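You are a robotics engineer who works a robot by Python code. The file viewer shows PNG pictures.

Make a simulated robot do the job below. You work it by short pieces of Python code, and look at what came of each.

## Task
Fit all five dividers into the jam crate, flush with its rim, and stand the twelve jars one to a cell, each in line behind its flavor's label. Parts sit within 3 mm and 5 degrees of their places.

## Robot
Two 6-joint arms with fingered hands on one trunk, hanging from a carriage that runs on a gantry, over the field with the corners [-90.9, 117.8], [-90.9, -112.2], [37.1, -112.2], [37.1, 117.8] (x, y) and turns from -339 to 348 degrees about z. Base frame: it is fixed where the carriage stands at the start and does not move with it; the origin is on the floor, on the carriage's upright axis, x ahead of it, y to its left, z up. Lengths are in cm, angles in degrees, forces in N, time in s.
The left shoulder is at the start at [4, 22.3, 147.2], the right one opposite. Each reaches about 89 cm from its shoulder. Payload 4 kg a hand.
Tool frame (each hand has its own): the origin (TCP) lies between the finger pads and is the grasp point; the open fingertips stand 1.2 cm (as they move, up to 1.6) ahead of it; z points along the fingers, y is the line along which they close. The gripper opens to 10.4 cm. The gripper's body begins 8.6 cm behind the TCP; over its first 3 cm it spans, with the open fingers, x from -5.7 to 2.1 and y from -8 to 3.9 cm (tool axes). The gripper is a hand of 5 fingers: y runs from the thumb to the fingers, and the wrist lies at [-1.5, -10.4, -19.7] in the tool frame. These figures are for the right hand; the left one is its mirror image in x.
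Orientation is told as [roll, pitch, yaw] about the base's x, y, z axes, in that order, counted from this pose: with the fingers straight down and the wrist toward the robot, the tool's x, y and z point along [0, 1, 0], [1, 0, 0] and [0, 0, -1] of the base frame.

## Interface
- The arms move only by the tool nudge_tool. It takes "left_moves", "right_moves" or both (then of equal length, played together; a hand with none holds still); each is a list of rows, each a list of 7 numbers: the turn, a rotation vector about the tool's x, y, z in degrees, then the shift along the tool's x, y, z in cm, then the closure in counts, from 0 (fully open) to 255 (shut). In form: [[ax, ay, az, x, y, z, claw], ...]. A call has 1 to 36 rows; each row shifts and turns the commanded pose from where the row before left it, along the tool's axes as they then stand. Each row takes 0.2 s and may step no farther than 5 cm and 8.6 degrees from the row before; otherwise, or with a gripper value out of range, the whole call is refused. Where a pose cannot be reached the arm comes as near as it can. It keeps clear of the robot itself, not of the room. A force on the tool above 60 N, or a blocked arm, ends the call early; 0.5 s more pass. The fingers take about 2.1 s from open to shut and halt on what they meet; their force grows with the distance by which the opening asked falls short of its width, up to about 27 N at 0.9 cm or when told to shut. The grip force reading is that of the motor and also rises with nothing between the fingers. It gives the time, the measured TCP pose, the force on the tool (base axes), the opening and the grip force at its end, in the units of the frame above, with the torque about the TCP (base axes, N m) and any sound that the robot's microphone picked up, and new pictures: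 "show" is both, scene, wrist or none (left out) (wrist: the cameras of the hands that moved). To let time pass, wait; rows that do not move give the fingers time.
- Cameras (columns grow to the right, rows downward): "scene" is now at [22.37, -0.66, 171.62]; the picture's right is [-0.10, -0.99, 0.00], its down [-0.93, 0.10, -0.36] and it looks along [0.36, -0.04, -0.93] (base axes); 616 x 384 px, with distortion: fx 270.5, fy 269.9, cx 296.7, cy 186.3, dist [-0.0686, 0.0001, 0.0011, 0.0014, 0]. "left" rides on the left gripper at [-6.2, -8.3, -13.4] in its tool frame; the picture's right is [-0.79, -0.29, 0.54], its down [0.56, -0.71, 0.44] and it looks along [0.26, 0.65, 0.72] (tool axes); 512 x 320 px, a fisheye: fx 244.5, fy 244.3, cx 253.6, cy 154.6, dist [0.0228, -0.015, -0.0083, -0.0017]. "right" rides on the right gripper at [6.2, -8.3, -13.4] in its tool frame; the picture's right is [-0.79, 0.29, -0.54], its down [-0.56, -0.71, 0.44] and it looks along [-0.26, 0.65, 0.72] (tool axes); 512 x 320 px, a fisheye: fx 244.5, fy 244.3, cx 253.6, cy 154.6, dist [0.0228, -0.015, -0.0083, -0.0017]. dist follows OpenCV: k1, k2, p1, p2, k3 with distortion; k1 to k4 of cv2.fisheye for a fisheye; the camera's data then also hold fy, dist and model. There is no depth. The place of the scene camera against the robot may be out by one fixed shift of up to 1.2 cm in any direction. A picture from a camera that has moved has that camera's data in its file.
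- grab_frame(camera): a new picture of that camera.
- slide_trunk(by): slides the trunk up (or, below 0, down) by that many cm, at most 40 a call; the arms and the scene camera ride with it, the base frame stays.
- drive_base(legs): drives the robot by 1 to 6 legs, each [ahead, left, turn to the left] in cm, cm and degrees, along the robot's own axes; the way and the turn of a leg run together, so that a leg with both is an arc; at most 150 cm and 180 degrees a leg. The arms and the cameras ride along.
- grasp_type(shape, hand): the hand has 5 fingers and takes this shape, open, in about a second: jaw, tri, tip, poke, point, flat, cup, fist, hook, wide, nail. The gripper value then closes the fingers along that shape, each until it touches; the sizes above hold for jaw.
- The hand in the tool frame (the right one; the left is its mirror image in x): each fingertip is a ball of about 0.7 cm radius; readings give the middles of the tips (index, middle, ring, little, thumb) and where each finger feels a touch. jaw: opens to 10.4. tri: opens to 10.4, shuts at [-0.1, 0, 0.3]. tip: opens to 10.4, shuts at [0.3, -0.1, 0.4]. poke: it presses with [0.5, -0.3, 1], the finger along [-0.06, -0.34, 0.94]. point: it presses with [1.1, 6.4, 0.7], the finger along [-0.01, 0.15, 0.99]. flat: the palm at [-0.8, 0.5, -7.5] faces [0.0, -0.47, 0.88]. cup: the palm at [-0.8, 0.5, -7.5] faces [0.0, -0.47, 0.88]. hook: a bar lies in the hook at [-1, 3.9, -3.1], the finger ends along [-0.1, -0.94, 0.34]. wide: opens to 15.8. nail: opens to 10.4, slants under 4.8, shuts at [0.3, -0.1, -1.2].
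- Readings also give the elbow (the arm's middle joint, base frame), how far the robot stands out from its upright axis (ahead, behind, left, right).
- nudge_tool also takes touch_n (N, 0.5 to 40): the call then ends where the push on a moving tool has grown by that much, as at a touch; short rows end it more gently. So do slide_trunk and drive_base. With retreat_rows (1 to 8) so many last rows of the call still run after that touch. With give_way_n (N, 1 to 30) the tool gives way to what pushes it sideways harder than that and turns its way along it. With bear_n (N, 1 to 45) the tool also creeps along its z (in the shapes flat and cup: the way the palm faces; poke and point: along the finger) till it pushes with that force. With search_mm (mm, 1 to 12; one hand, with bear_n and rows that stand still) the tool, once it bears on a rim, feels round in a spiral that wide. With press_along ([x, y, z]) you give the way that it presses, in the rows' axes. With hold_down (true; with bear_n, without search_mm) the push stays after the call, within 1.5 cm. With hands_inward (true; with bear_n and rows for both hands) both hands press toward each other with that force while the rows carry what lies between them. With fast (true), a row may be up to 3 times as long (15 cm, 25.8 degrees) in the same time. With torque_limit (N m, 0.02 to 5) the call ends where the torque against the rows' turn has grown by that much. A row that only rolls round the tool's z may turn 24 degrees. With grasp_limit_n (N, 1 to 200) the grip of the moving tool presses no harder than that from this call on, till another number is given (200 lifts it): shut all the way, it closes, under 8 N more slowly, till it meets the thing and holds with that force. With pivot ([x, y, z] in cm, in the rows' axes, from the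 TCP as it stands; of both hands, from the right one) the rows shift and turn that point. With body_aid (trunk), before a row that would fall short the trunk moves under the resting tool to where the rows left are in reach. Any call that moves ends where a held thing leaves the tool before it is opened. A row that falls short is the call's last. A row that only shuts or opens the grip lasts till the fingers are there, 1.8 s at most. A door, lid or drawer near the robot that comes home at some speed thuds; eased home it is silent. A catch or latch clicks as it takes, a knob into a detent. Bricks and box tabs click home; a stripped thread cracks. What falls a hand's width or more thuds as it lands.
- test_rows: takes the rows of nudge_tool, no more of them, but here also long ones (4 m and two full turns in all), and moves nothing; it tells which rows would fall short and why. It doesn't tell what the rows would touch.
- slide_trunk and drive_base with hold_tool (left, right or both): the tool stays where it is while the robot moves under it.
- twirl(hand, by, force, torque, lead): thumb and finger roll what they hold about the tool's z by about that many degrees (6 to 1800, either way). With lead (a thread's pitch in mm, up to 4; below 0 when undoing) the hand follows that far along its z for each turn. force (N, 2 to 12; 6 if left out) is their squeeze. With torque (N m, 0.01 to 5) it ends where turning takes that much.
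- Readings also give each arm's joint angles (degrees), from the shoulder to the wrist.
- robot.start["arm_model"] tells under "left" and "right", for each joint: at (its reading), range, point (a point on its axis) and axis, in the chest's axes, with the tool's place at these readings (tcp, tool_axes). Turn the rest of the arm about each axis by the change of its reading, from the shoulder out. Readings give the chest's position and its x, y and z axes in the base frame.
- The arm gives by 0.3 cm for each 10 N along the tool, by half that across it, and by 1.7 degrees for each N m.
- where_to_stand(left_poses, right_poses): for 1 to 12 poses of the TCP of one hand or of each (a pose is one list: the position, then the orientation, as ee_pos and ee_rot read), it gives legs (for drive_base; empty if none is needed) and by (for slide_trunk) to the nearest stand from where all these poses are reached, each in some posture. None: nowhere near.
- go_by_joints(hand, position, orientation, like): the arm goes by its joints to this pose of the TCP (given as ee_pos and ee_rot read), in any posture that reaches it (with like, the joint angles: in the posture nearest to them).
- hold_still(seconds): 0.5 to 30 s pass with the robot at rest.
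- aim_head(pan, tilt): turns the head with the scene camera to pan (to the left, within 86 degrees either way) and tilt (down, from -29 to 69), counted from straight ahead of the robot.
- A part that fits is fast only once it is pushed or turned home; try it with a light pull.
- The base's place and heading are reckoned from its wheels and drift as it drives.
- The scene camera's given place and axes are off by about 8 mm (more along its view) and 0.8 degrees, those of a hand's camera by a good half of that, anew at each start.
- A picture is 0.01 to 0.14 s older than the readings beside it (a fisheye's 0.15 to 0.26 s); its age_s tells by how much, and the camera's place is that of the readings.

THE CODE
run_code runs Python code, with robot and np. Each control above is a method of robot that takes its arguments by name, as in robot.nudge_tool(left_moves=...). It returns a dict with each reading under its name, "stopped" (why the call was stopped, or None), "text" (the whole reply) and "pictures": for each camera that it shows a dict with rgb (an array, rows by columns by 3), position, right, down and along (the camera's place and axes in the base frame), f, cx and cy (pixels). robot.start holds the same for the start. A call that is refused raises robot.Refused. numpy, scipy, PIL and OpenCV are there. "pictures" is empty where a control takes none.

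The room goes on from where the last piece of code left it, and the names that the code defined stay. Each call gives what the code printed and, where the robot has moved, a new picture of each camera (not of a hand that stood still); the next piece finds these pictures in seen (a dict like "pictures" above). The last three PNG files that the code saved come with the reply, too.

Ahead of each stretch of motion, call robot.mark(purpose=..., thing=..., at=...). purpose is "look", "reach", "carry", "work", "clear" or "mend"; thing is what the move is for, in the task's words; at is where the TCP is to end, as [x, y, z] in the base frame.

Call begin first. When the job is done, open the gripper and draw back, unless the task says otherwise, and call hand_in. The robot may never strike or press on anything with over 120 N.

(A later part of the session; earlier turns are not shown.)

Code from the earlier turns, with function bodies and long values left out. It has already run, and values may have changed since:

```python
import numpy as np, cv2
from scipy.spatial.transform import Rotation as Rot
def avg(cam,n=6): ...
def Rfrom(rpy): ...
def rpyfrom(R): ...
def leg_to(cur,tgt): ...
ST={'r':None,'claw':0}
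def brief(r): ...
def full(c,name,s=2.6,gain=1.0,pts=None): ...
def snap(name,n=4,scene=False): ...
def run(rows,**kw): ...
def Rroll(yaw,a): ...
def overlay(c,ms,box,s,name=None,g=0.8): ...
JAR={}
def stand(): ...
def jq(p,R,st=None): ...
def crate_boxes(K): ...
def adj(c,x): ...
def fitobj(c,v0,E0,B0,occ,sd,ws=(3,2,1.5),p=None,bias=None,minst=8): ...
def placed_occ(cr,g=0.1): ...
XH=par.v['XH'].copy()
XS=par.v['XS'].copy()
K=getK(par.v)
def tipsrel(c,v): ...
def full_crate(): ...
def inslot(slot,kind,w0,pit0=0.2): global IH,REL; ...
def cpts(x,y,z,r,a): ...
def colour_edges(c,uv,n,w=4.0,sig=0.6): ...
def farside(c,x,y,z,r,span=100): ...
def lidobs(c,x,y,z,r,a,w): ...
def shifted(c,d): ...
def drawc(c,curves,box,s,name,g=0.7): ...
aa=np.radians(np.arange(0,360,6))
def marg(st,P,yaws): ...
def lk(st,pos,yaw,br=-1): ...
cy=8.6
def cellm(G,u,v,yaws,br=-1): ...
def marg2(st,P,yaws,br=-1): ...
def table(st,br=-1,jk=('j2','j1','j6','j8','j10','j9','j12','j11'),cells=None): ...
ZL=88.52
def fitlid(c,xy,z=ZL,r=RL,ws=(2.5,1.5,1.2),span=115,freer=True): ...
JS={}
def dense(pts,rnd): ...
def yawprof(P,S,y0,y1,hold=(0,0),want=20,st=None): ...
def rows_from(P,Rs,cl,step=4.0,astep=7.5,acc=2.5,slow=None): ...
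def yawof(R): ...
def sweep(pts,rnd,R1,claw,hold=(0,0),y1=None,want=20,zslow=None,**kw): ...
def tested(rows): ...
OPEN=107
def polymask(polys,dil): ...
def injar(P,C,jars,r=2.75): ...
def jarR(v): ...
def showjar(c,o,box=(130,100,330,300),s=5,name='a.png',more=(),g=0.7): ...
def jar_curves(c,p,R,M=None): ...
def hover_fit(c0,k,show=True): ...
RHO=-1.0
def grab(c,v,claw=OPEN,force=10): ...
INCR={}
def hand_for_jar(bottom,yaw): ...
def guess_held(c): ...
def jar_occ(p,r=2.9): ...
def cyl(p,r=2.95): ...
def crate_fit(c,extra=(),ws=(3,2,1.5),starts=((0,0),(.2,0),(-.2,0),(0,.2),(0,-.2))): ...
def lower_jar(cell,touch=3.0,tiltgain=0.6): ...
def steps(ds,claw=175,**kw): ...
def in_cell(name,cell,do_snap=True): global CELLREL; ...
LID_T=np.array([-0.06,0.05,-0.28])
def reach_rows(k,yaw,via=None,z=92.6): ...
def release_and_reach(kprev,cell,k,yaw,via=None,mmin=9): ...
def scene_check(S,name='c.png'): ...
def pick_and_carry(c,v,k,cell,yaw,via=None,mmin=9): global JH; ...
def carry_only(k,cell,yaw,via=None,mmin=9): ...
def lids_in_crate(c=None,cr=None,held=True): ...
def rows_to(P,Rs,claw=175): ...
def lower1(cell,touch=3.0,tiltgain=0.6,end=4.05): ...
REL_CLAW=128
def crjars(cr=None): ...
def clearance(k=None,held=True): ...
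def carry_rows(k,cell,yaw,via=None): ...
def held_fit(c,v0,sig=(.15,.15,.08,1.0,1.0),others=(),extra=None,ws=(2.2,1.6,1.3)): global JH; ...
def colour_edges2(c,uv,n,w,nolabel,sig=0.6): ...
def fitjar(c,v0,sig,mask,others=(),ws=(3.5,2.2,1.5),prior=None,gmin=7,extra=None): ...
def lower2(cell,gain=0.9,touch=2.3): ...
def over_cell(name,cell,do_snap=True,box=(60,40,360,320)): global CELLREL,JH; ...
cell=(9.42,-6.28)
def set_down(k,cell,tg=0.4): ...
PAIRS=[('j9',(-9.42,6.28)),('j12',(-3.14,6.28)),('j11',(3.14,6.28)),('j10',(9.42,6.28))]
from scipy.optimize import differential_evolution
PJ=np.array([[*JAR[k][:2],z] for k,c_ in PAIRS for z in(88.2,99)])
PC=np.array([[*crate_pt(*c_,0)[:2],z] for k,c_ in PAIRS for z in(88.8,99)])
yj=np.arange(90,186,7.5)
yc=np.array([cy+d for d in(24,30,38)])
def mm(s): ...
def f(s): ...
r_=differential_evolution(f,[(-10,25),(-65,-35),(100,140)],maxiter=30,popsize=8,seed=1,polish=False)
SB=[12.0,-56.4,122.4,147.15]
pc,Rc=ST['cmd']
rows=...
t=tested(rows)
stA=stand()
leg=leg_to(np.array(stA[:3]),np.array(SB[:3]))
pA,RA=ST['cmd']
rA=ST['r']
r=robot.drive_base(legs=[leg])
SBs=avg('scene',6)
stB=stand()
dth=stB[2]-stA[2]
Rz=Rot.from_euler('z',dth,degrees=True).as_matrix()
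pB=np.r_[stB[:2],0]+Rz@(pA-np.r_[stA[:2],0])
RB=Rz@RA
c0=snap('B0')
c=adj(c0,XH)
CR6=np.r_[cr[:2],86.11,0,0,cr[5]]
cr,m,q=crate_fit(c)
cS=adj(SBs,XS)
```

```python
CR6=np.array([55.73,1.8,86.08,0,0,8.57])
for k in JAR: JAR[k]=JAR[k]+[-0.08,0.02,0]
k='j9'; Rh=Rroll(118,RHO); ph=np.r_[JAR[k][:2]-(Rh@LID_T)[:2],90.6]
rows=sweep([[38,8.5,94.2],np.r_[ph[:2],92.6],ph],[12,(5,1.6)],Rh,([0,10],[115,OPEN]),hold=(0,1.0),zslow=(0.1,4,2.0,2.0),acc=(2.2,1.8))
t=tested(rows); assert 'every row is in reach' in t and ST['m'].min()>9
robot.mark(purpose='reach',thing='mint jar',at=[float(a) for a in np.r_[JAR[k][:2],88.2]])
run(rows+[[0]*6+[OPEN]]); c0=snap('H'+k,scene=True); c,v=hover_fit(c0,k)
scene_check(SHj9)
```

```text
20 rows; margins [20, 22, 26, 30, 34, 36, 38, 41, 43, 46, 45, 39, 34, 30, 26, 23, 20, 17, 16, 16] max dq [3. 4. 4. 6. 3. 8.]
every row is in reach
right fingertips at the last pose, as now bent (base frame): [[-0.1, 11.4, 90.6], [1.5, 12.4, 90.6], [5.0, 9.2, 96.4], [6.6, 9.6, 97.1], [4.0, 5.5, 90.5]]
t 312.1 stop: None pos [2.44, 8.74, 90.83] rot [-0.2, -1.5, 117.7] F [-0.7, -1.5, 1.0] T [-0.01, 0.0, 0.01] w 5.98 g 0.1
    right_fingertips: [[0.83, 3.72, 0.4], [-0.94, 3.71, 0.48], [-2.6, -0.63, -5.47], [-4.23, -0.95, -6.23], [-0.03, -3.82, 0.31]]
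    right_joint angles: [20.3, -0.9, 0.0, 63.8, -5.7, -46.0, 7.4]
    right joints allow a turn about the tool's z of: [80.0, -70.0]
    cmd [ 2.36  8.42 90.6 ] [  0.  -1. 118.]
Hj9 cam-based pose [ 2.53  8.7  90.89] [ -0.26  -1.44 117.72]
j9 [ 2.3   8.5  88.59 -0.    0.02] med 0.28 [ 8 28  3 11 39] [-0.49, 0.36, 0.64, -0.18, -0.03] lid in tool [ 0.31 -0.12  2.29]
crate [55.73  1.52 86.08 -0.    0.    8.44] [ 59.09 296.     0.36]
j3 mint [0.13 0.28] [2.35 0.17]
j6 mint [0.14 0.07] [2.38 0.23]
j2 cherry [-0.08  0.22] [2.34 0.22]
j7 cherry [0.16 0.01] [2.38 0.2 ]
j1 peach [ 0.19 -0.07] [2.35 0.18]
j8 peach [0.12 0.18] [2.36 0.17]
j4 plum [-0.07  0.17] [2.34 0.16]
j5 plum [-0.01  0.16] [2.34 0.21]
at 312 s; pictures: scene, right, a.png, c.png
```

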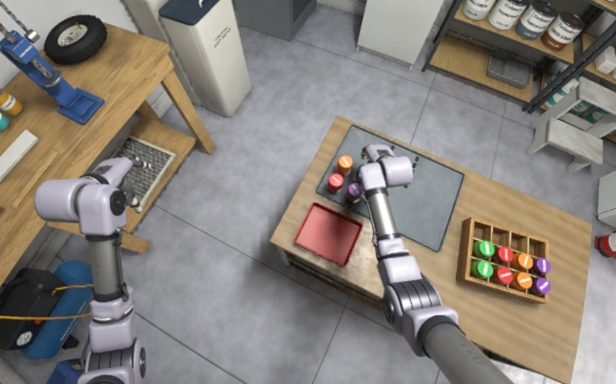

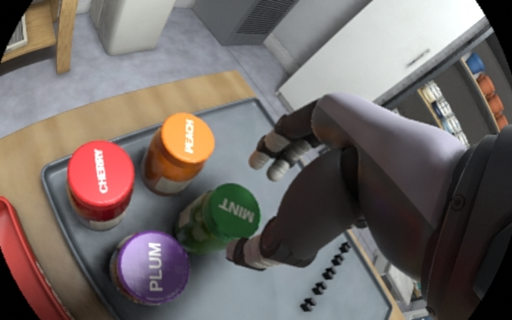

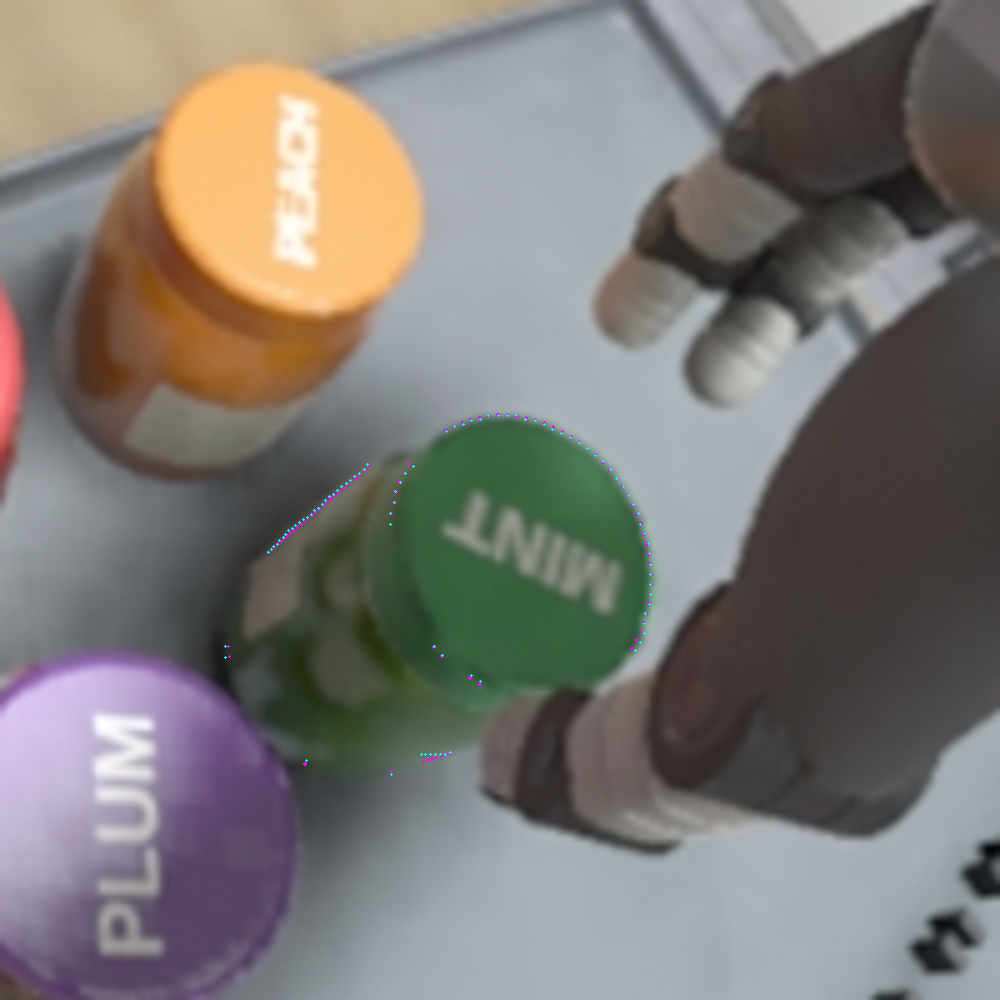

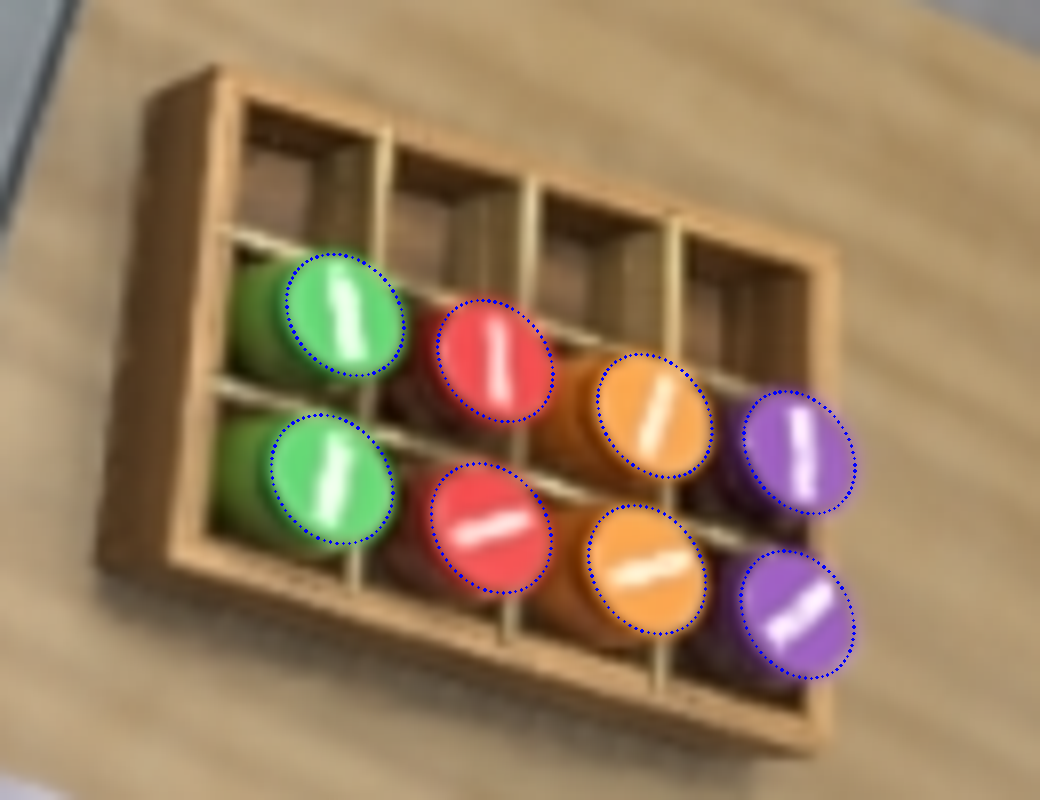

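```python
cell=(-9.42,6.28)
pick_and_carry(c,v,'j9',cell,42); lids_in_crate()
```

```text
4 [-0.27 -0.26 -2.58]
t 313.2 stop: None pos [2.13, 8.39, 88.28] rot [-0.2, -1.5, 117.7] F [-0.2, 1.0, -0.8] T [0.01, 0.01, -0.03] w 5.98 g 0.0
    right_fingertips: [[0.83, 3.72, 0.4], [-0.94, 3.71, 0.48], [-2.6, -0.63, -5.47], [-4.23, -0.95, -6.23], [-0.03, -3.82, 0.31]]
    right_joint angles: [21.3, -1.4, 0.0, 57.3, -7.0, -40.5, 8.7]
    right joints allow a turn about the tool's z of: [70.0, -60.0]
    cmd [ 2.09  8.16 88.02] [  0.  -1. 118.]
t 314.9 stop: None pos [2.14, 8.41, 88.29] rot [-0.2, -1.5, 117.7] F [-0.8, 0.0, -1.1] T [0.0, -0.01, -0.02] w 4.0 g 9.8
    right_mean force: [0.03, 0.14, 0.02]
    right_fingertips: [[0.78, 2.65, 0.42], [-1.01, 2.74, 0.39], [-2.78, -0.6, -6.31], [-4.17, -0.94, -6.77], [0.04, -2.89, 0.34]]
    right_touch: [[0.73, 2.2, 0.36], [-0.95, 2.25, 0.37], -, -, [-0.1, -2.42, 0.32]]
    right_joint angles: [21.3, -1.4, 0.0, 57.2, -7.0, -40.5, 8.7]
    right joints allow a turn about the tool's z of: [70.0, -60.0]
    cmd [ 2.09  8.16 88.02] [  0.  -1. 118.]
Gj9 cam-based pose [ 2.23  8.42 88.41] [ -0.17  -1.43 117.62]
held [ 2.41  8.52 88.61 -0.01  0.2 ] sd [0.02 0.09 0.09 0.25 0.22] med 0.4 [ 4 23  6  9 25] [-1.15, 0.42, 0.24, -0.4, -0.11] | in tool [-0.2   0.01 -0.2 ] axis [-0.3  1.3] bottom [-0.15 -0.17  7.8 ]
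20 rows; margins [16, 16, 16, 16, 17, 22, 26, 32, 38, 43, 45, 44, 42, 40, 36, 33, 33, 34, 37, 37] max dq [3. 5. 6. 3. 5. 8.]
least clearance to other jars 1.03
every row is in reach
right fingertips at the last pose, as now bent (base frame): [[46.8, 9.2, 94.3], [48.1, 8.0, 94.3], [46.6, 4.3, 100.9], [47.4, 3.0, 101.4], [43.2, 4.9, 94.3]]
t 319.3 stop: None pos [45.12, 6.72, 94.57] rot [0.2, -1.5, 41.9] F [0.9, 0.4, -2.7] T [-0.02, 0.0, 0.03] w 3.99 g 10.0
    right_fingertips: [[0.78, 2.65, 0.42], [-1.04, 2.77, 0.5], [-2.66, -0.41, -6.59], [-4.27, -0.68, -7.03], [-0.05, -2.87, 0.35]]
    right_touch: [[0.57, 2.13, 0.41], [-0.95, 2.39, 0.38], -, -, [-0.19, -2.41, 0.32]]
    right_joint angles: [-9.6, 37.4, 0.0, 84.6, -1.9, -71.2, 89.1]
    right joints allow a turn about the tool's z of: [100.0, -70.0]
    cmd [45.34  6.68 94.58] [-0.35 -1.34 42.01]
Oj9 cam-based pose [45.26  6.77 94.48] [ 0.22 -1.51 41.92]
held [45.44  6.54 94.72  1.38  1.97] sd [0.04 0.03 0.06 0.31 0.29] med 0.31 [11 27 30 18 24] [-0.38, 0.07, 0.1, -0.13, 0.06] | in tool [-0.3  -0.02 -0.25] axis [-2.1  2.1] bottom [-0.   -0.3   7.74]
crate [55.61  1.75 85.95  0.04 -0.02  8.55] [ 24.53 152.     0.48]
foot to cell [0.02 0.1  0.77] lid [ 0.09 -0.04  8.77] axis used [-0.9  1.3]
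   j3 mint [ 0.09 -0.05 -0.  ] med 0.52 [22 24] [-0.49, -0.02]
   j7 cherry [ 0.12 -0.08 -0.01] med 0.27 [29 45] [-0.28, -0.14]
numpy/_core/fromnumeric.py:3860: RuntimeWarning: Mean of empty slice.
  return _methods._mean(a, axis=axis, dtype=dtype,
numpy/_core/_methods.py:144: RuntimeWarning: invalid value encountered in scalar divide
  ret = ret.dtype.type(ret / rcount)
   j8 peach [ 0.11  0.15 -0.  ] med 0.14 [24 42] [-0.02, -0.04]
   j5 plum [ 0.06  0.22 -0.  ] med 0.15 [15 12] [-0.02, -0.01]
at 319 s; pictures: scene, right, a.png, b.png
```

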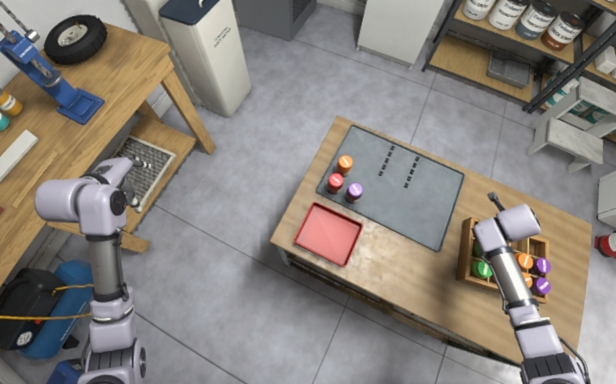

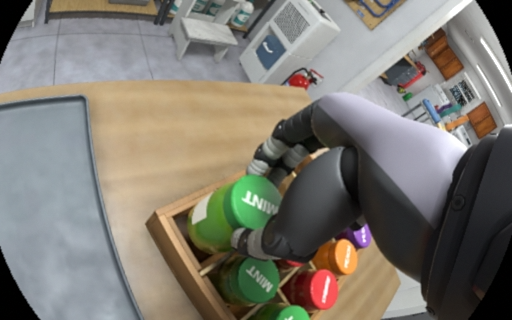

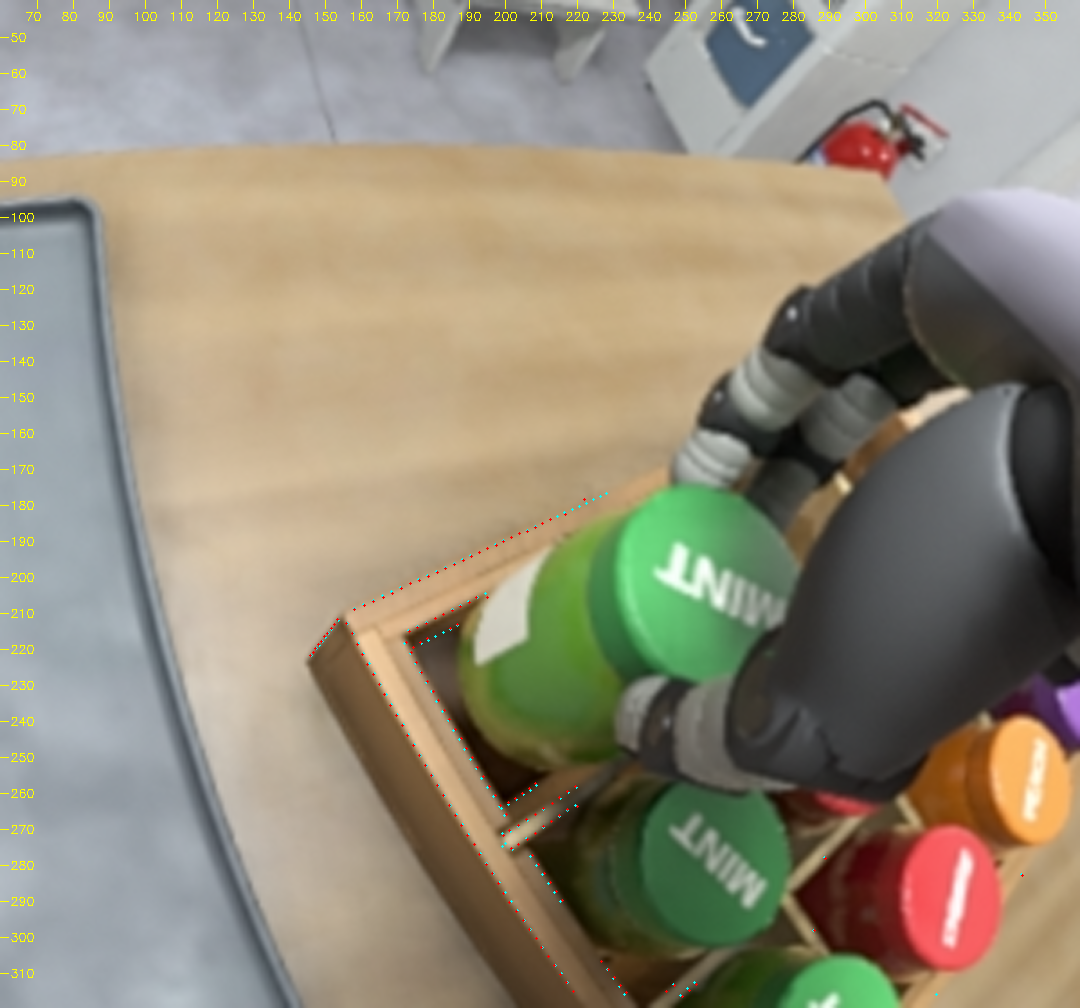

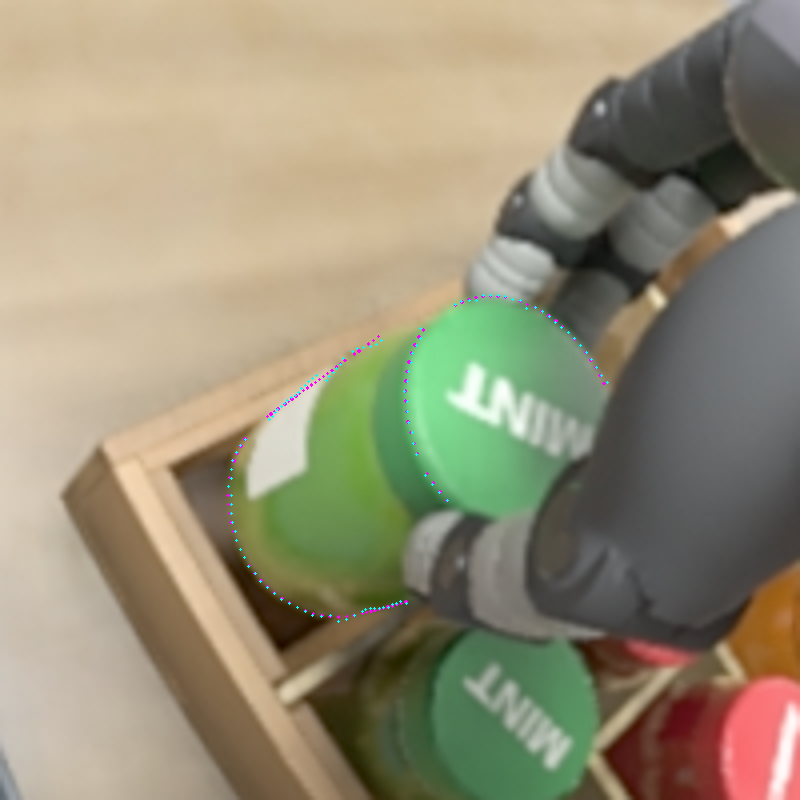

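```python
import warnings; warnings.filterwarnings('ignore')
set_down('j9',cell,0.5)
```

```text
t 322.0 stop: None pos [45.21, 6.84, 89.84] rot [-0.3, -1.5, 42.1] F [-0.6, 0.4, -1.7] T [0.01, 0.02, 0.01] w 4.0 g 10.1
    right_fingertips: [[0.78, 2.65, 0.42], [-1.04, 2.77, 0.5], [-2.66, -0.41, -6.59], [-4.27, -0.68, -7.03], [-0.05, -2.87, 0.35]]
    right_touch: [[0.59, 2.11, 0.42], [-0.87, 2.33, 0.38], -, -, [-0.15, -2.48, 0.29]]
    right_joint angles: [-5.7, 32.3, 0.0, 73.7, -6.9, -63.9, 88.0]
    right joints allow a turn about the tool's z of: [80.0, -70.0]
    cmd [45.28  6.65 89.75] [-0.89 -1.26 42.02]
Ij9 cam-based pose [45.34  6.75 89.89] [-0.31 -1.48 41.98]
lid in tool [-0.32 -0.01 -0.23] 0.43 [ 0  7  0 19 24] crate [55.7   1.68 86.04  0.09 -0.03  8.68] [ 29.91 134.     0.54]
foot to cell [ 0.06  0.11 -3.92] lid [0.1  0.03 4.08]
t 323.6 stop: stopped in row 6 (right hand): the force on the tool changed by as much as was asked; the commanded pose now lies on the row's line, as far along as the tool got pos [45.14, 6.79, 88.92] rot [-0.3, -1.5, 41.9] F [-0.7, 0.6, -1.3] T [-0.04, 0.02, 0.01] w 4.0 g 9.9
    right_fingertips: [[0.78, 2.65, 0.42], [-1.04, 2.77, 0.5], [-2.66, -0.41, -6.59], [-4.27, -0.68, -7.03], [0.01, -2.93, 0.27]]
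    right_touch: [[0.83, 2.13, 0.35], [-0.89, 2.3, 0.45], -, -, [0.01, -2.41, 0.27]]
    right_joint angles: [-4.8, 31.4, 0.0, 71.6, -7.9, -62.4, 88.0]
    right joints allow a turn about the tool's z of: [70.0, -70.0]
    stopped in row 6 (right hand): the force on the tool changed by as much as was asked; the commanded pose now lies on the row's line, as far along as the tool got
    cmd [45.21  6.59 88.92] [-0.89 -1.26 42.02]
Fj9 cam-based pose [45.37  6.7  88.99] [-0.27 -1.41 41.98]
lid in tool [-0.27 -0.   -0.23] 0.24 [ 0  4  0 19 24] crate [55.79  1.7  86.11  0.05  0.    8.76] [ 33.95 125.     0.59]
foot to cell [-0.03  0.1  -4.9 ] lid [0.02 0.02 3.09]
   j3 mint [ 0.02  0.17 -0.  ] med 0.22 [ 2 27] [0.97, -0.04]
   j7 cherry [ 0.08 -0.08 -0.01] med 0.23 [29 45] [-0.18, -0.21]
   j8 peach [ 0.05  0.15 -0.  ] med 0.16 [20  7] [-0.03, 0.02]
at 324 s; pictures: scene, right, a.png
```

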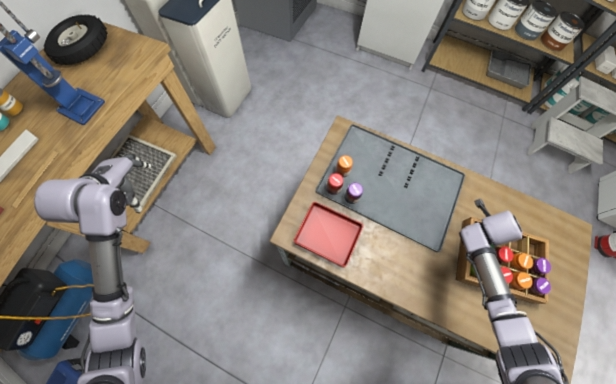

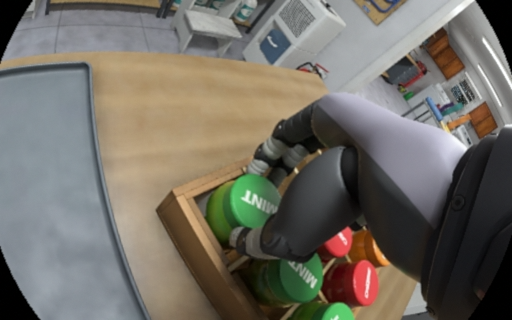

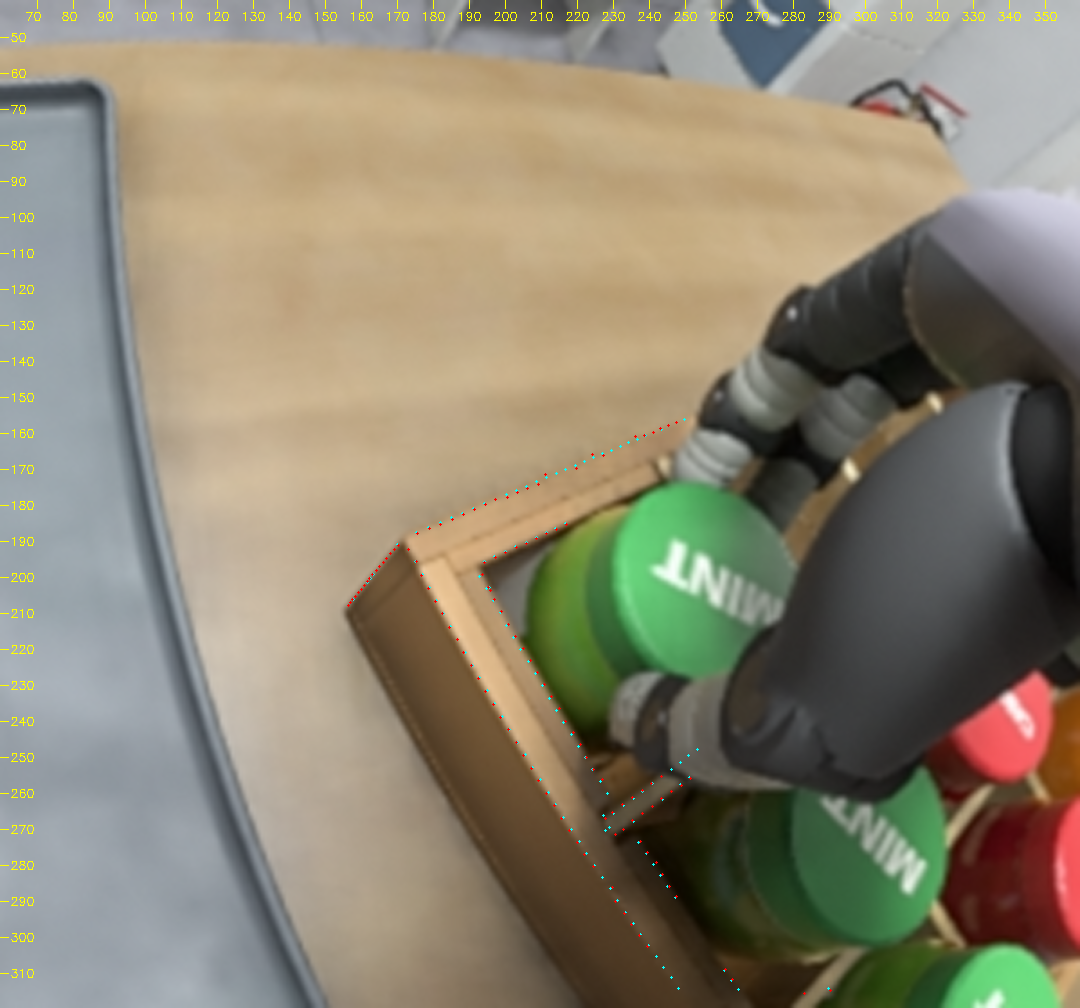

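```python
_grab=grab
def grab(c,v,force=10): return _grab(c,v,claw=ST['claw'],force=force)
OPEN=119
c,v=release_and_reach('j9',cell,'j12',178,via=[18,6.5])
scene_check(SHj12)
```

```text
22 rows; margins [43, 41, 42, 44, 47, 50, 49, 47, 46, 43, 41, 39, 36, 33, 31, 29, 26, 23, 20, 17, 16, 16] max dq [3. 3. 5. 4. 3. 9.]
every row is in reach
right fingertips at the last pose, as now bent (base frame): [[-7.7, 0.5, 90.4], [-7.8, 2.3, 90.5], [-4.4, 3.8, 97.4], [-4.0, 5.4, 97.8], [-2.2, 1.1, 90.4]]
t 325.3 stop: None pos [45.14, 6.79, 88.92] rot [-0.4, -1.5, 42.0] F [-0.1, -0.3, 0.1] T [0.01, -0.03, 0.01] w 5.15 g 0.0
    right_mean force: [0.04, 0.17, -0.38]
    right_fingertips: [[0.83, 3.31, 0.4], [-0.95, 3.35, 0.45], [-2.52, -0.67, -5.63], [-4.24, -0.99, -6.19], [0.02, -3.35, 0.27]]
    right_joint angles: [-4.8, 31.3, 0.0, 71.6, -8.0, -62.4, 88.1]
    right joints allow a turn about the tool's z of: [70.0, -70.0]
    cmd [45.21  6.59 88.92] [-0.89 -1.26 42.02]
t 330.1 stop: None pos [-4.7, 1.27, 90.7] rot [-0.7, -1.4, 178.0] F [0.8, 0.4, 0.1] T [0.0, 0.04, -0.01] w 5.45 g 0.1
    right_fingertips: [[0.86, 3.36, 0.44], [-0.96, 3.5, 0.47], [-2.51, -0.69, -5.49], [-4.24, -0.99, -6.19], [-0.02, -3.51, 0.26]]
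    right_joint angles: [26.1, -0.8, 0.0, 62.1, 32.4, -67.2, -62.6]
    right joints allow a turn about the tool's z of: [50.0, -30.0]
    cmd [-5.03  0.88 90.6 ] [  0.  -1. 178.]
Hj12 cam-based pose [-4.55  1.03 90.79] [ -0.6   -1.39 178.01]
j12 [-4.9   0.79 88.54 -0.01 -0.01] med 0.22 [13 26 14 19 42] [0.22, 0.18, -0.01, -0.69, -0.15] lid in tool [0.27 0.29 2.25]
crate [55.74  1.54 86.08 -0.    0.    8.4 ] [ 48.75 260.     0.37]
j3 mint [0.12 0.3 ] [2.34 0.16]
j6 mint [0.16 0.06] [2.37 0.21]
j2 cherry [-0.06  0.23] [2.34 0.27]
j7 cherry [0.18 0.04] [2.39 0.23]
j1 peach [ 0.18 -0.09] [2.36 0.21]
j8 peach [0.13 0.18] [2.37 0.16]
j4 plum [-0.07  0.18] [2.33 0.17]
j5 plum [0.01 0.16] [2.33 0.23]
j9 mint [-0.06  0.24] [2.33 0.18]
at 330 s; pictures: scene, right, a.png, c.png
```

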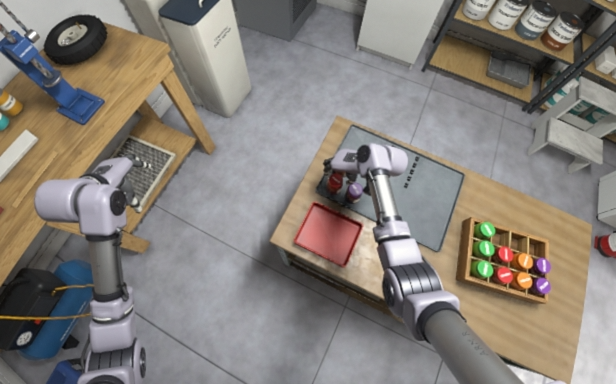

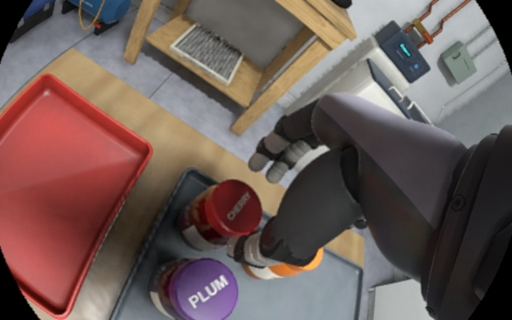

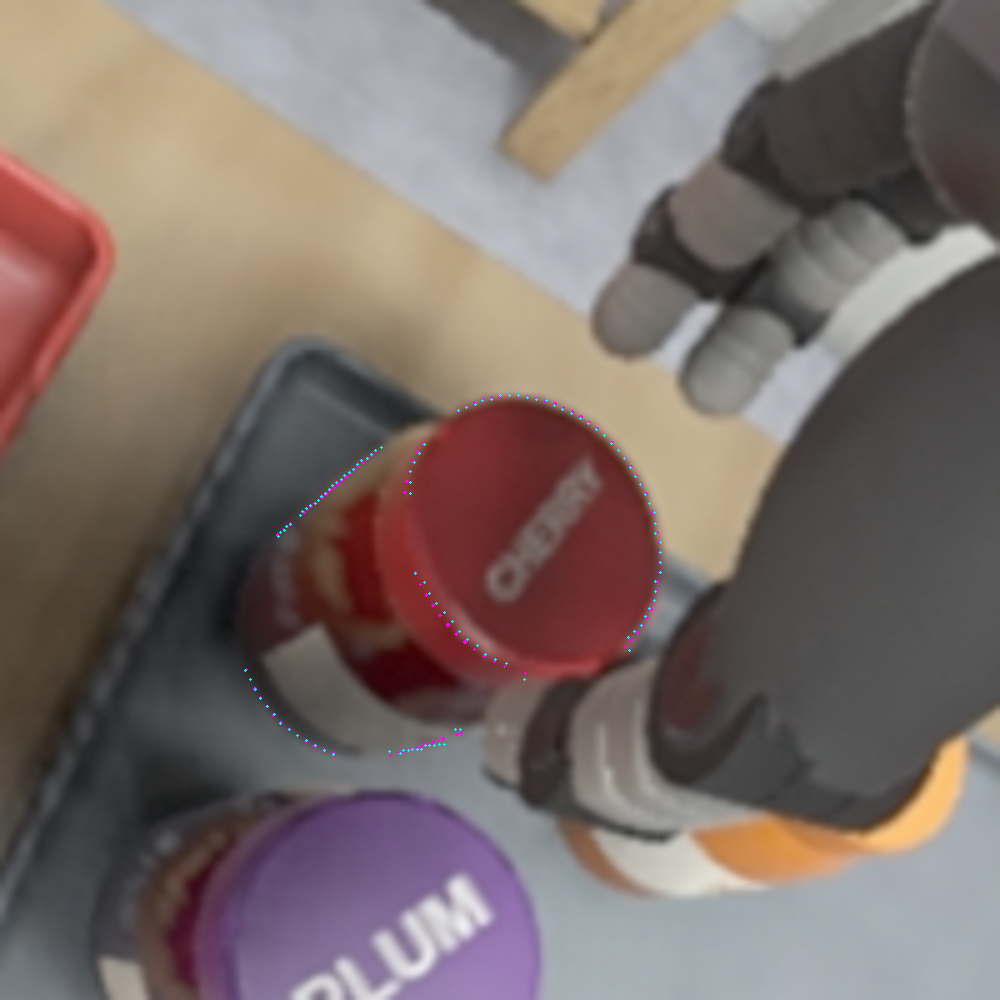

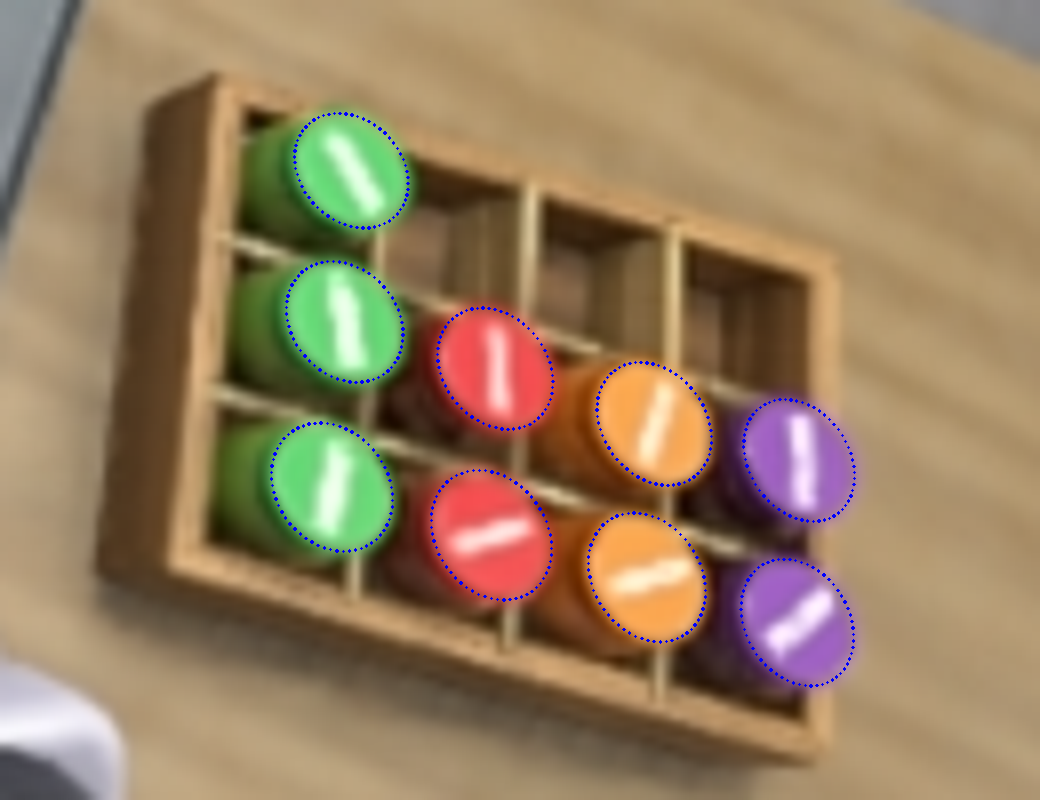

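```python
cell=(-3.14,6.28)
pick_and_carry(c,v,'j12',cell,45,via=[20,6.5]); lids_in_crate()
```

```text
4 [-0.32 -0.3  -2.53]
t 331.3 stop: None pos [-5.24, 0.91, 88.34] rot [-0.7, -1.4, 177.9] F [0.4, 0.5, -0.1] T [0.01, 0.01, -0.01] w 5.45 g 0.0
    right_fingertips: [[0.86, 3.36, 0.44], [-0.96, 3.5, 0.47], [-2.51, -0.69, -5.49], [-4.24, -0.99, -6.19], [-0.02, -3.51, 0.26]]
    right_joint angles: [28.0, -1.2, 0.0, 54.7, 33.3, -62.3, -65.6]
    right joints allow a turn about the tool's z of: [50.0, -20.0]
    cmd [-5.35  0.58 88.07] [  0.  -1. 178.]
t 332.8 stop: None pos [-5.25, 0.92, 88.26] rot [-0.7, -1.3, 177.9] F [0.2, -0.6, 0.3] T [0.0, -0.03, -0.07] w 3.95 g 10.2
    right_mean force: [-0.1, -0.26, -0.09]
    right_fingertips: [[0.77, 2.73, 0.45], [-1.05, 2.68, 0.41], [-2.56, -0.74, -6.17], [-4.2, -0.99, -6.74], [0.02, -2.96, 0.35]]
    right_touch: [[0.66, 2.19, 0.41], [-0.81, 2.26, 0.49], -, -, [-0.01, -2.42, 0.31]]
    right_joint angles: [27.9, -1.3, 0.0, 54.7, 33.2, -62.3, -65.5]
    right joints allow a turn about the tool's z of: [50.0, -20.0]
    cmd [-5.35  0.58 88.07] [  0.  -1. 178.]
Gj12 cam-based pose [-5.1   0.79 88.34] [ -0.6   -1.37 177.85]
held [-5.    0.8  88.61 -0.02 -0.02] sd [0.05 0.03 0.06 0.23 0.23] med 0.22 [ 9 28 23 12 26] [0.28, 0.12, -0.0, -0.14, 0.02] | in tool [-0.01 -0.09 -0.27] axis [-0.6  1.4] bottom [ 0.07 -0.29  7.73]
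26 rows; margins [16, 15, 15, 15, 17, 22, 28, 33, 38, 42, 43, 42, 42, 42, 39, 34, 30, 27, 25, 24, 22, 21, 22, 25, 28, 29] max dq [ 4.  5.  7.  3.  5. 11.]
least clearance to other jars 0.85
every row is in reach
right fingertips at the last pose, as now bent (base frame): [[53.1, 10.2, 94.2], [54.4, 8.9, 94.2], [53.0, 5.3, 100.7], [53.9, 3.9, 101.2], [49.7, 5.7, 94.1]]
t 338.6 stop: None pos [51.53, 7.61, 94.44] rot [-0.1, -1.4, 44.7] F [0.0, 0.2, -1.6] T [0.0, -0.01, 0.02] w 3.95 g 10.5
    right_fingertips: [[0.77, 2.73, 0.45], [-1.05, 2.68, 0.41], [-2.71, -0.49, -6.47], [-4.29, -0.85, -7.0], [0.02, -2.96, 0.35]]
    right_touch: [[0.6, 2.24, 0.39], [-0.83, 2.31, 0.39], -, -, [-0.04, -2.34, 0.2]]
    right_joint angles: [-15.0, 46.0, 0.0, 80.5, 6.5, -61.4, 88.9]
    right joints allow a turn about the tool's z of: [90.0, -50.0]
    cmd [51.75  7.55 94.51] [-0.62 -1.4  45.01]
Oj12 cam-based pose [51.64  7.66 94.57] [-0.03 -1.35 44.74]
held [51.68  7.55 94.82 -0.32  1.04] sd [0.04 0.03 0.05 0.32 0.31] med 0.3 [ 9 26 31 19 26] [0.11, -0.23, -0.22, -0.07, -0.09] | in tool [-0.11 -0.04 -0.25] axis [-0.5  2.3] bottom [-0.03 -0.36  7.74]
crate [55.68  1.82 86.03 -0.04 -0.13  8.56] [ 25.88 164.     0.32]
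foot to cell [ 0.01 -0.01  0.81] lid [ 0.06 -0.03  8.81] axis used [-0.2  1.5]
   j2 cherry [ 0.04 -0.08 -0.  ] med 0.57 [27 31] [-0.13, -0.41]
   j8 peach [0.2  0.07 0.  ] med 0.16 [29 45] [-0.04, 0.03]
   j5 plum [ 0.14  0.09 -0.  ] med 0.21 [29 45] [-0.2, -0.14]
   j9 mint [ 0.07  0.11 -0.01] med 0.29 [29 44] [-0.12, -0.47]
at 339 s; pictures: scene, right, a.png, b.png
```

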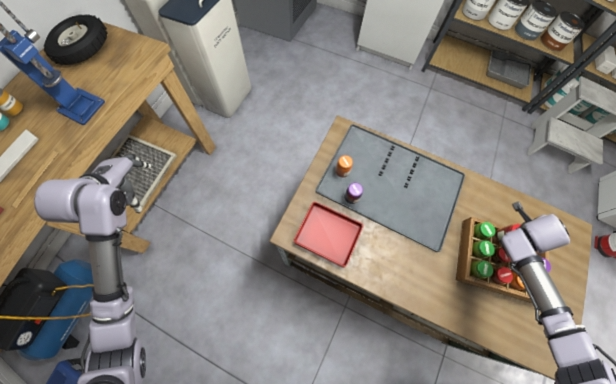

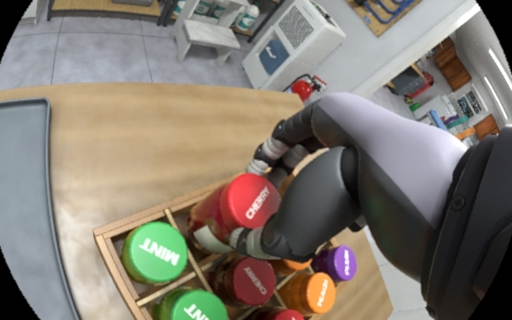

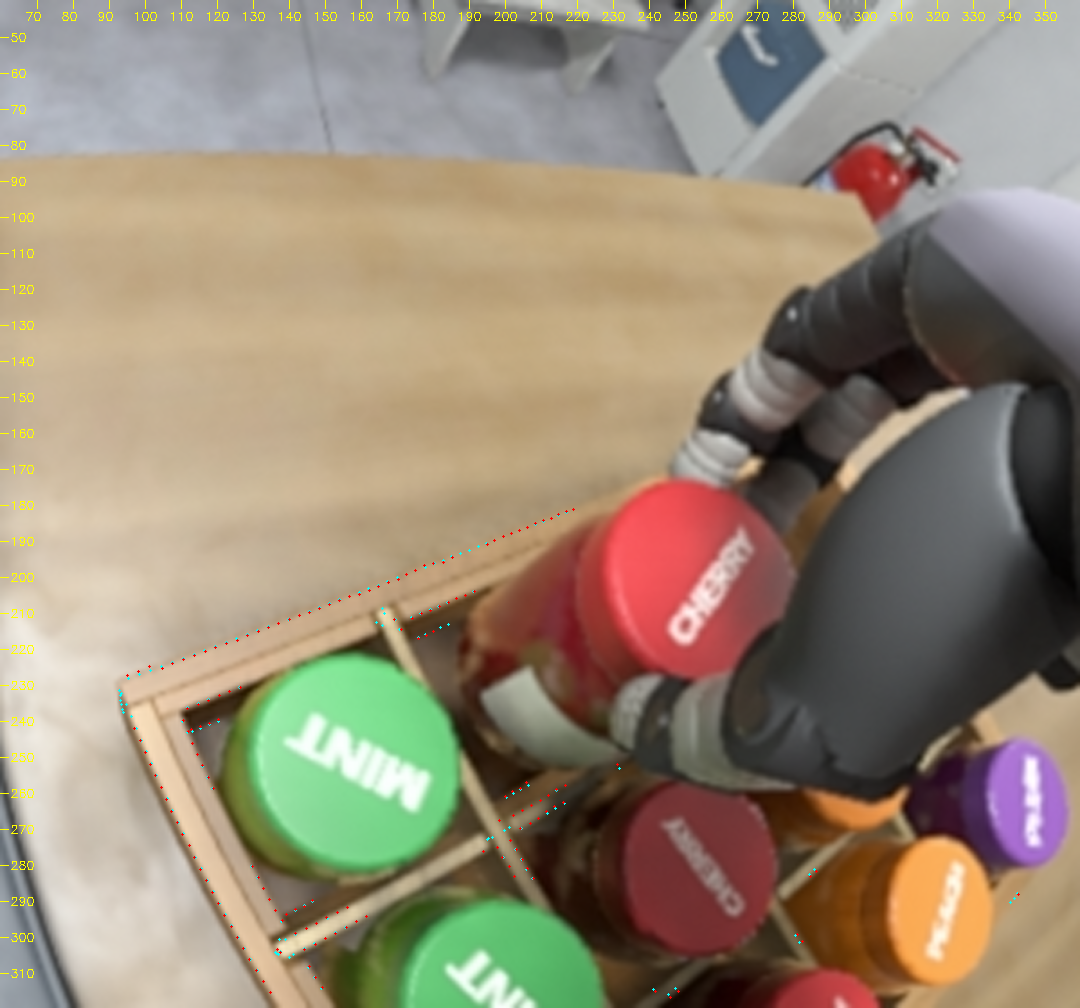

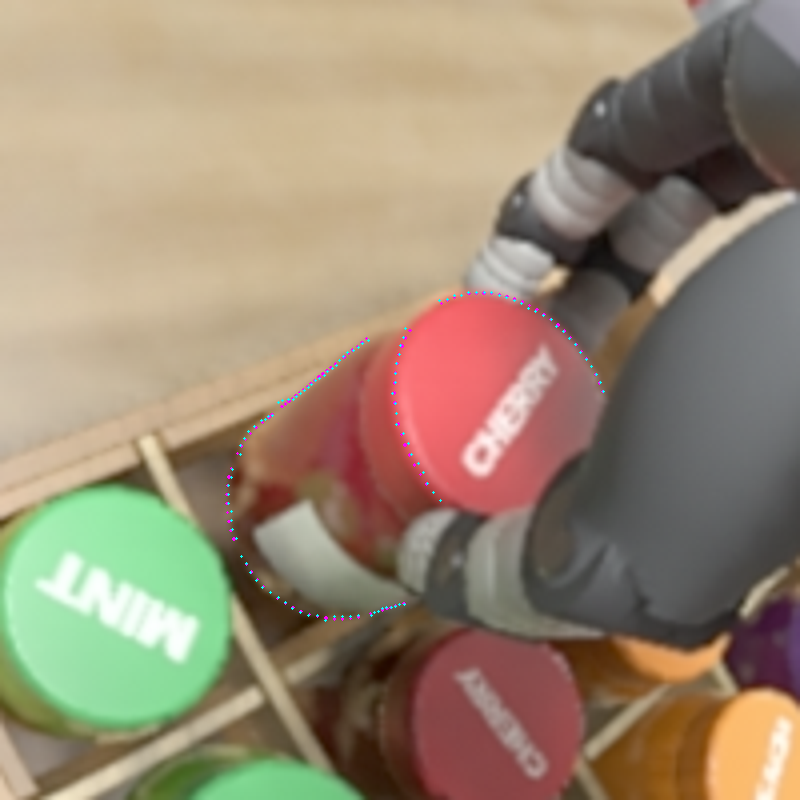

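```python
KNOWN={'j3':(0.05,0.14),'j6':(0.05,-0.11),'j2':(-0.04,0.07),'j7':(0.06,-0.13),'j1':(0.15,-0.16),'j8':(0.08,0.08),'j4':(0.0,0.09),'j5':(0.04,0.11),'j9':(-0.02,0.1)}
def debias():
    global CELLREL
    o=lids_in_crate(); d=[o[k][:2]-KNOWN[k] for k in o if k in KNOWN]
    if len(d)>=2:
        e=np.r_[0.6*np.median(d,0),0]; CELLREL=(CELLREL[0]-e,CELLREL[1]-e); print('  bias',e.round(2),'-> lid',CELLREL[1].round(2))
def set_down(k,cell,tg=0.4):
    debias(); b,t=CELLREL; assert abs(b[:2]).max()<0.45 and abs(t[:2]).max()<0.45 and abs((t-b)[:2]).max()<0.33 and 0.3<b[2]<1.4
    pc,Rc=ST['cmd']; tt=robot.test_rows(right_moves=rows_to([pc-[0,0,z] for z in(1.5,3,4.5,6)],[Rc]*4))['text']; assert 'every row is in reach' in tt
    r=lower1(cell,tiltgain=tg); b,t=in_cell('I'+k,cell); debias(); assert not r['stopped'] and abs(t[:2]).max()<0.35 and 3.4<t[2]<4.5
    lower2(cell); b,t=in_cell('F'+k,cell); debias(); return b,t
set_down('j12',cell)
```

```text
j2 cherry [ 0.04 -0.08 -0.  ] med 0.57 [27 31] [-0.13, -0.41]
   j8 peach [0.2  0.07 0.  ] med 0.16 [29 45] [-0.04, 0.03]
   j5 plum [ 0.14  0.09 -0.  ] med 0.21 [29 45] [-0.2, -0.14]
   j9 mint [ 0.07  0.11 -0.01] med 0.29 [29 44] [-0.12, -0.47]
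  bias [ 0.06 -0.01  0.  ] -> lid [ 0.   -0.02  8.81]
t 341.2 stop: None pos [51.65, 7.81, 89.71] rot [-0.1, -1.7, 44.8] F [0.3, 0.1, -2.6] T [-0.02, 0.04, 0.0] w 3.83 g 9.5
    right_fingertips: [[0.77, 2.73, 0.45], [-1.04, 2.65, 0.54], [-2.7, -0.28, -6.61], [-4.29, -0.69, -6.95], [0.02, -2.96, 0.35]]
    right_touch: [[0.61, 2.2, 0.46], [-0.75, 2.32, 0.41], -, -, [-0.02, -2.33, 0.34]]
    right_joint angles: [-8.2, 38.8, 0.0, 67.9, -0.3, -54.0, 85.7]
    right joints allow a turn about the tool's z of: [70.0, -50.0]
    cmd [51.76  7.56 89.65] [-0.74 -1.47 45.02]
Ij12 cam-based pose [51.76  7.87 89.69] [-0.23 -1.72 44.74]
lid in tool [-0.09 -0.04 -0.22] 0.45 [ 0  6  0 19 26] crate [55.65  1.88 85.85  0.02  0.05  8.69] [ 21.76 132.     0.36]
foot to cell [ 0.22  0.16 -3.95] lid [0.21 0.13 4.05]
   j2 cherry [ 0.26 -0.01  0.  ] med 0.26 [21 21] [-0.07, -0.02]
   j1 peach [ 0.3  -0.24  0.01] med 0.18 [ 9 21] [-0.04, 0.07]
   j8 peach [ 0.25 -0.02  0.01] med 0.18 [29 45] [0.1, 0.1]
   j5 plum [ 0.23 -0.01  0.  ] med 0.19 [29 20] [-0.11, 0.02]
   j9 mint [ 0.04  0.08 -0.02] med 0.82 [29 42] [-0.64, -0.52]
  bias [ 0.1  -0.05  0.  ] -> lid [0.11 0.19 4.05]
t 342.6 stop: stopped in row 4 (right hand): the force on the tool changed by as much as was asked; the commanded pose now lies on the row's line, as far along as the tool got pos [51.83, 7.71, 88.95] rot [-0.1, -1.8, 44.8] F [0.8, 0.2, -1.1] T [-0.01, 0.02, -0.01] w 3.84 g 10.0
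    right_fingertips: [[0.77, 2.73, 0.45], [-1.04, 2.65, 0.54], [-2.7, -0.28, -6.61], [-4.29, -0.69, -6.95], [0.02, -2.96, 0.35]]
    right_touch: [[0.57, 2.09, 0.34], [-0.78, 2.28, 0.5], -, -, [-0.09, -2.4, 0.32]]
    right_joint angles: [-8.0, 38.2, 0.0, 66.6, -1.2, -53.0, 85.9]
    right joints allow a turn about the tool's z of: [70.0, -50.0]
    stopped in row 4 (right hand): the force on the tool changed by as much as was asked; the commanded pose now lies on the row's line, as far along as the tool got
    cmd [51.69  7.38 89.02] [-0.74 -1.47 45.02]
Fj12 cam-based pose [51.73  7.58 89.  ] [-0.18 -1.77 44.79]
lid in tool [-0.11 -0.02 -0.21] 0.57 [ 0  3  0 19 26] crate [55.61  1.73 85.92  0.04  0.06  8.79] [ 27.83 129.     0.38]
foot to cell [ 0.26  0.02 -4.71] lid [ 0.25 -0.    3.29]
   j2 cherry [ 0.26  0.01 -0.  ] med 0.27 [20 20] [-0.07, -0.38]
   j1 peach [ 0.3  -0.24  0.01] med 0.13 [ 8 21] [-0.05, 0.04]
   j8 peach [ 0.23 -0.01  0.01] med 0.16 [29 45] [0.02, 0.02]
   j5 plum [ 0.21 -0.01  0.  ] med 0.16 [25 13] [-0.05, 0.07]
   j9 mint [-0.03  0.1  -0.  ] med 0.57 [28 42] [-1.6, -0.04]
  bias [ 0.09 -0.05  0.  ] -> lid [0.16 0.05 3.29]
at 343 s; pictures: scene, right, a.png
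```

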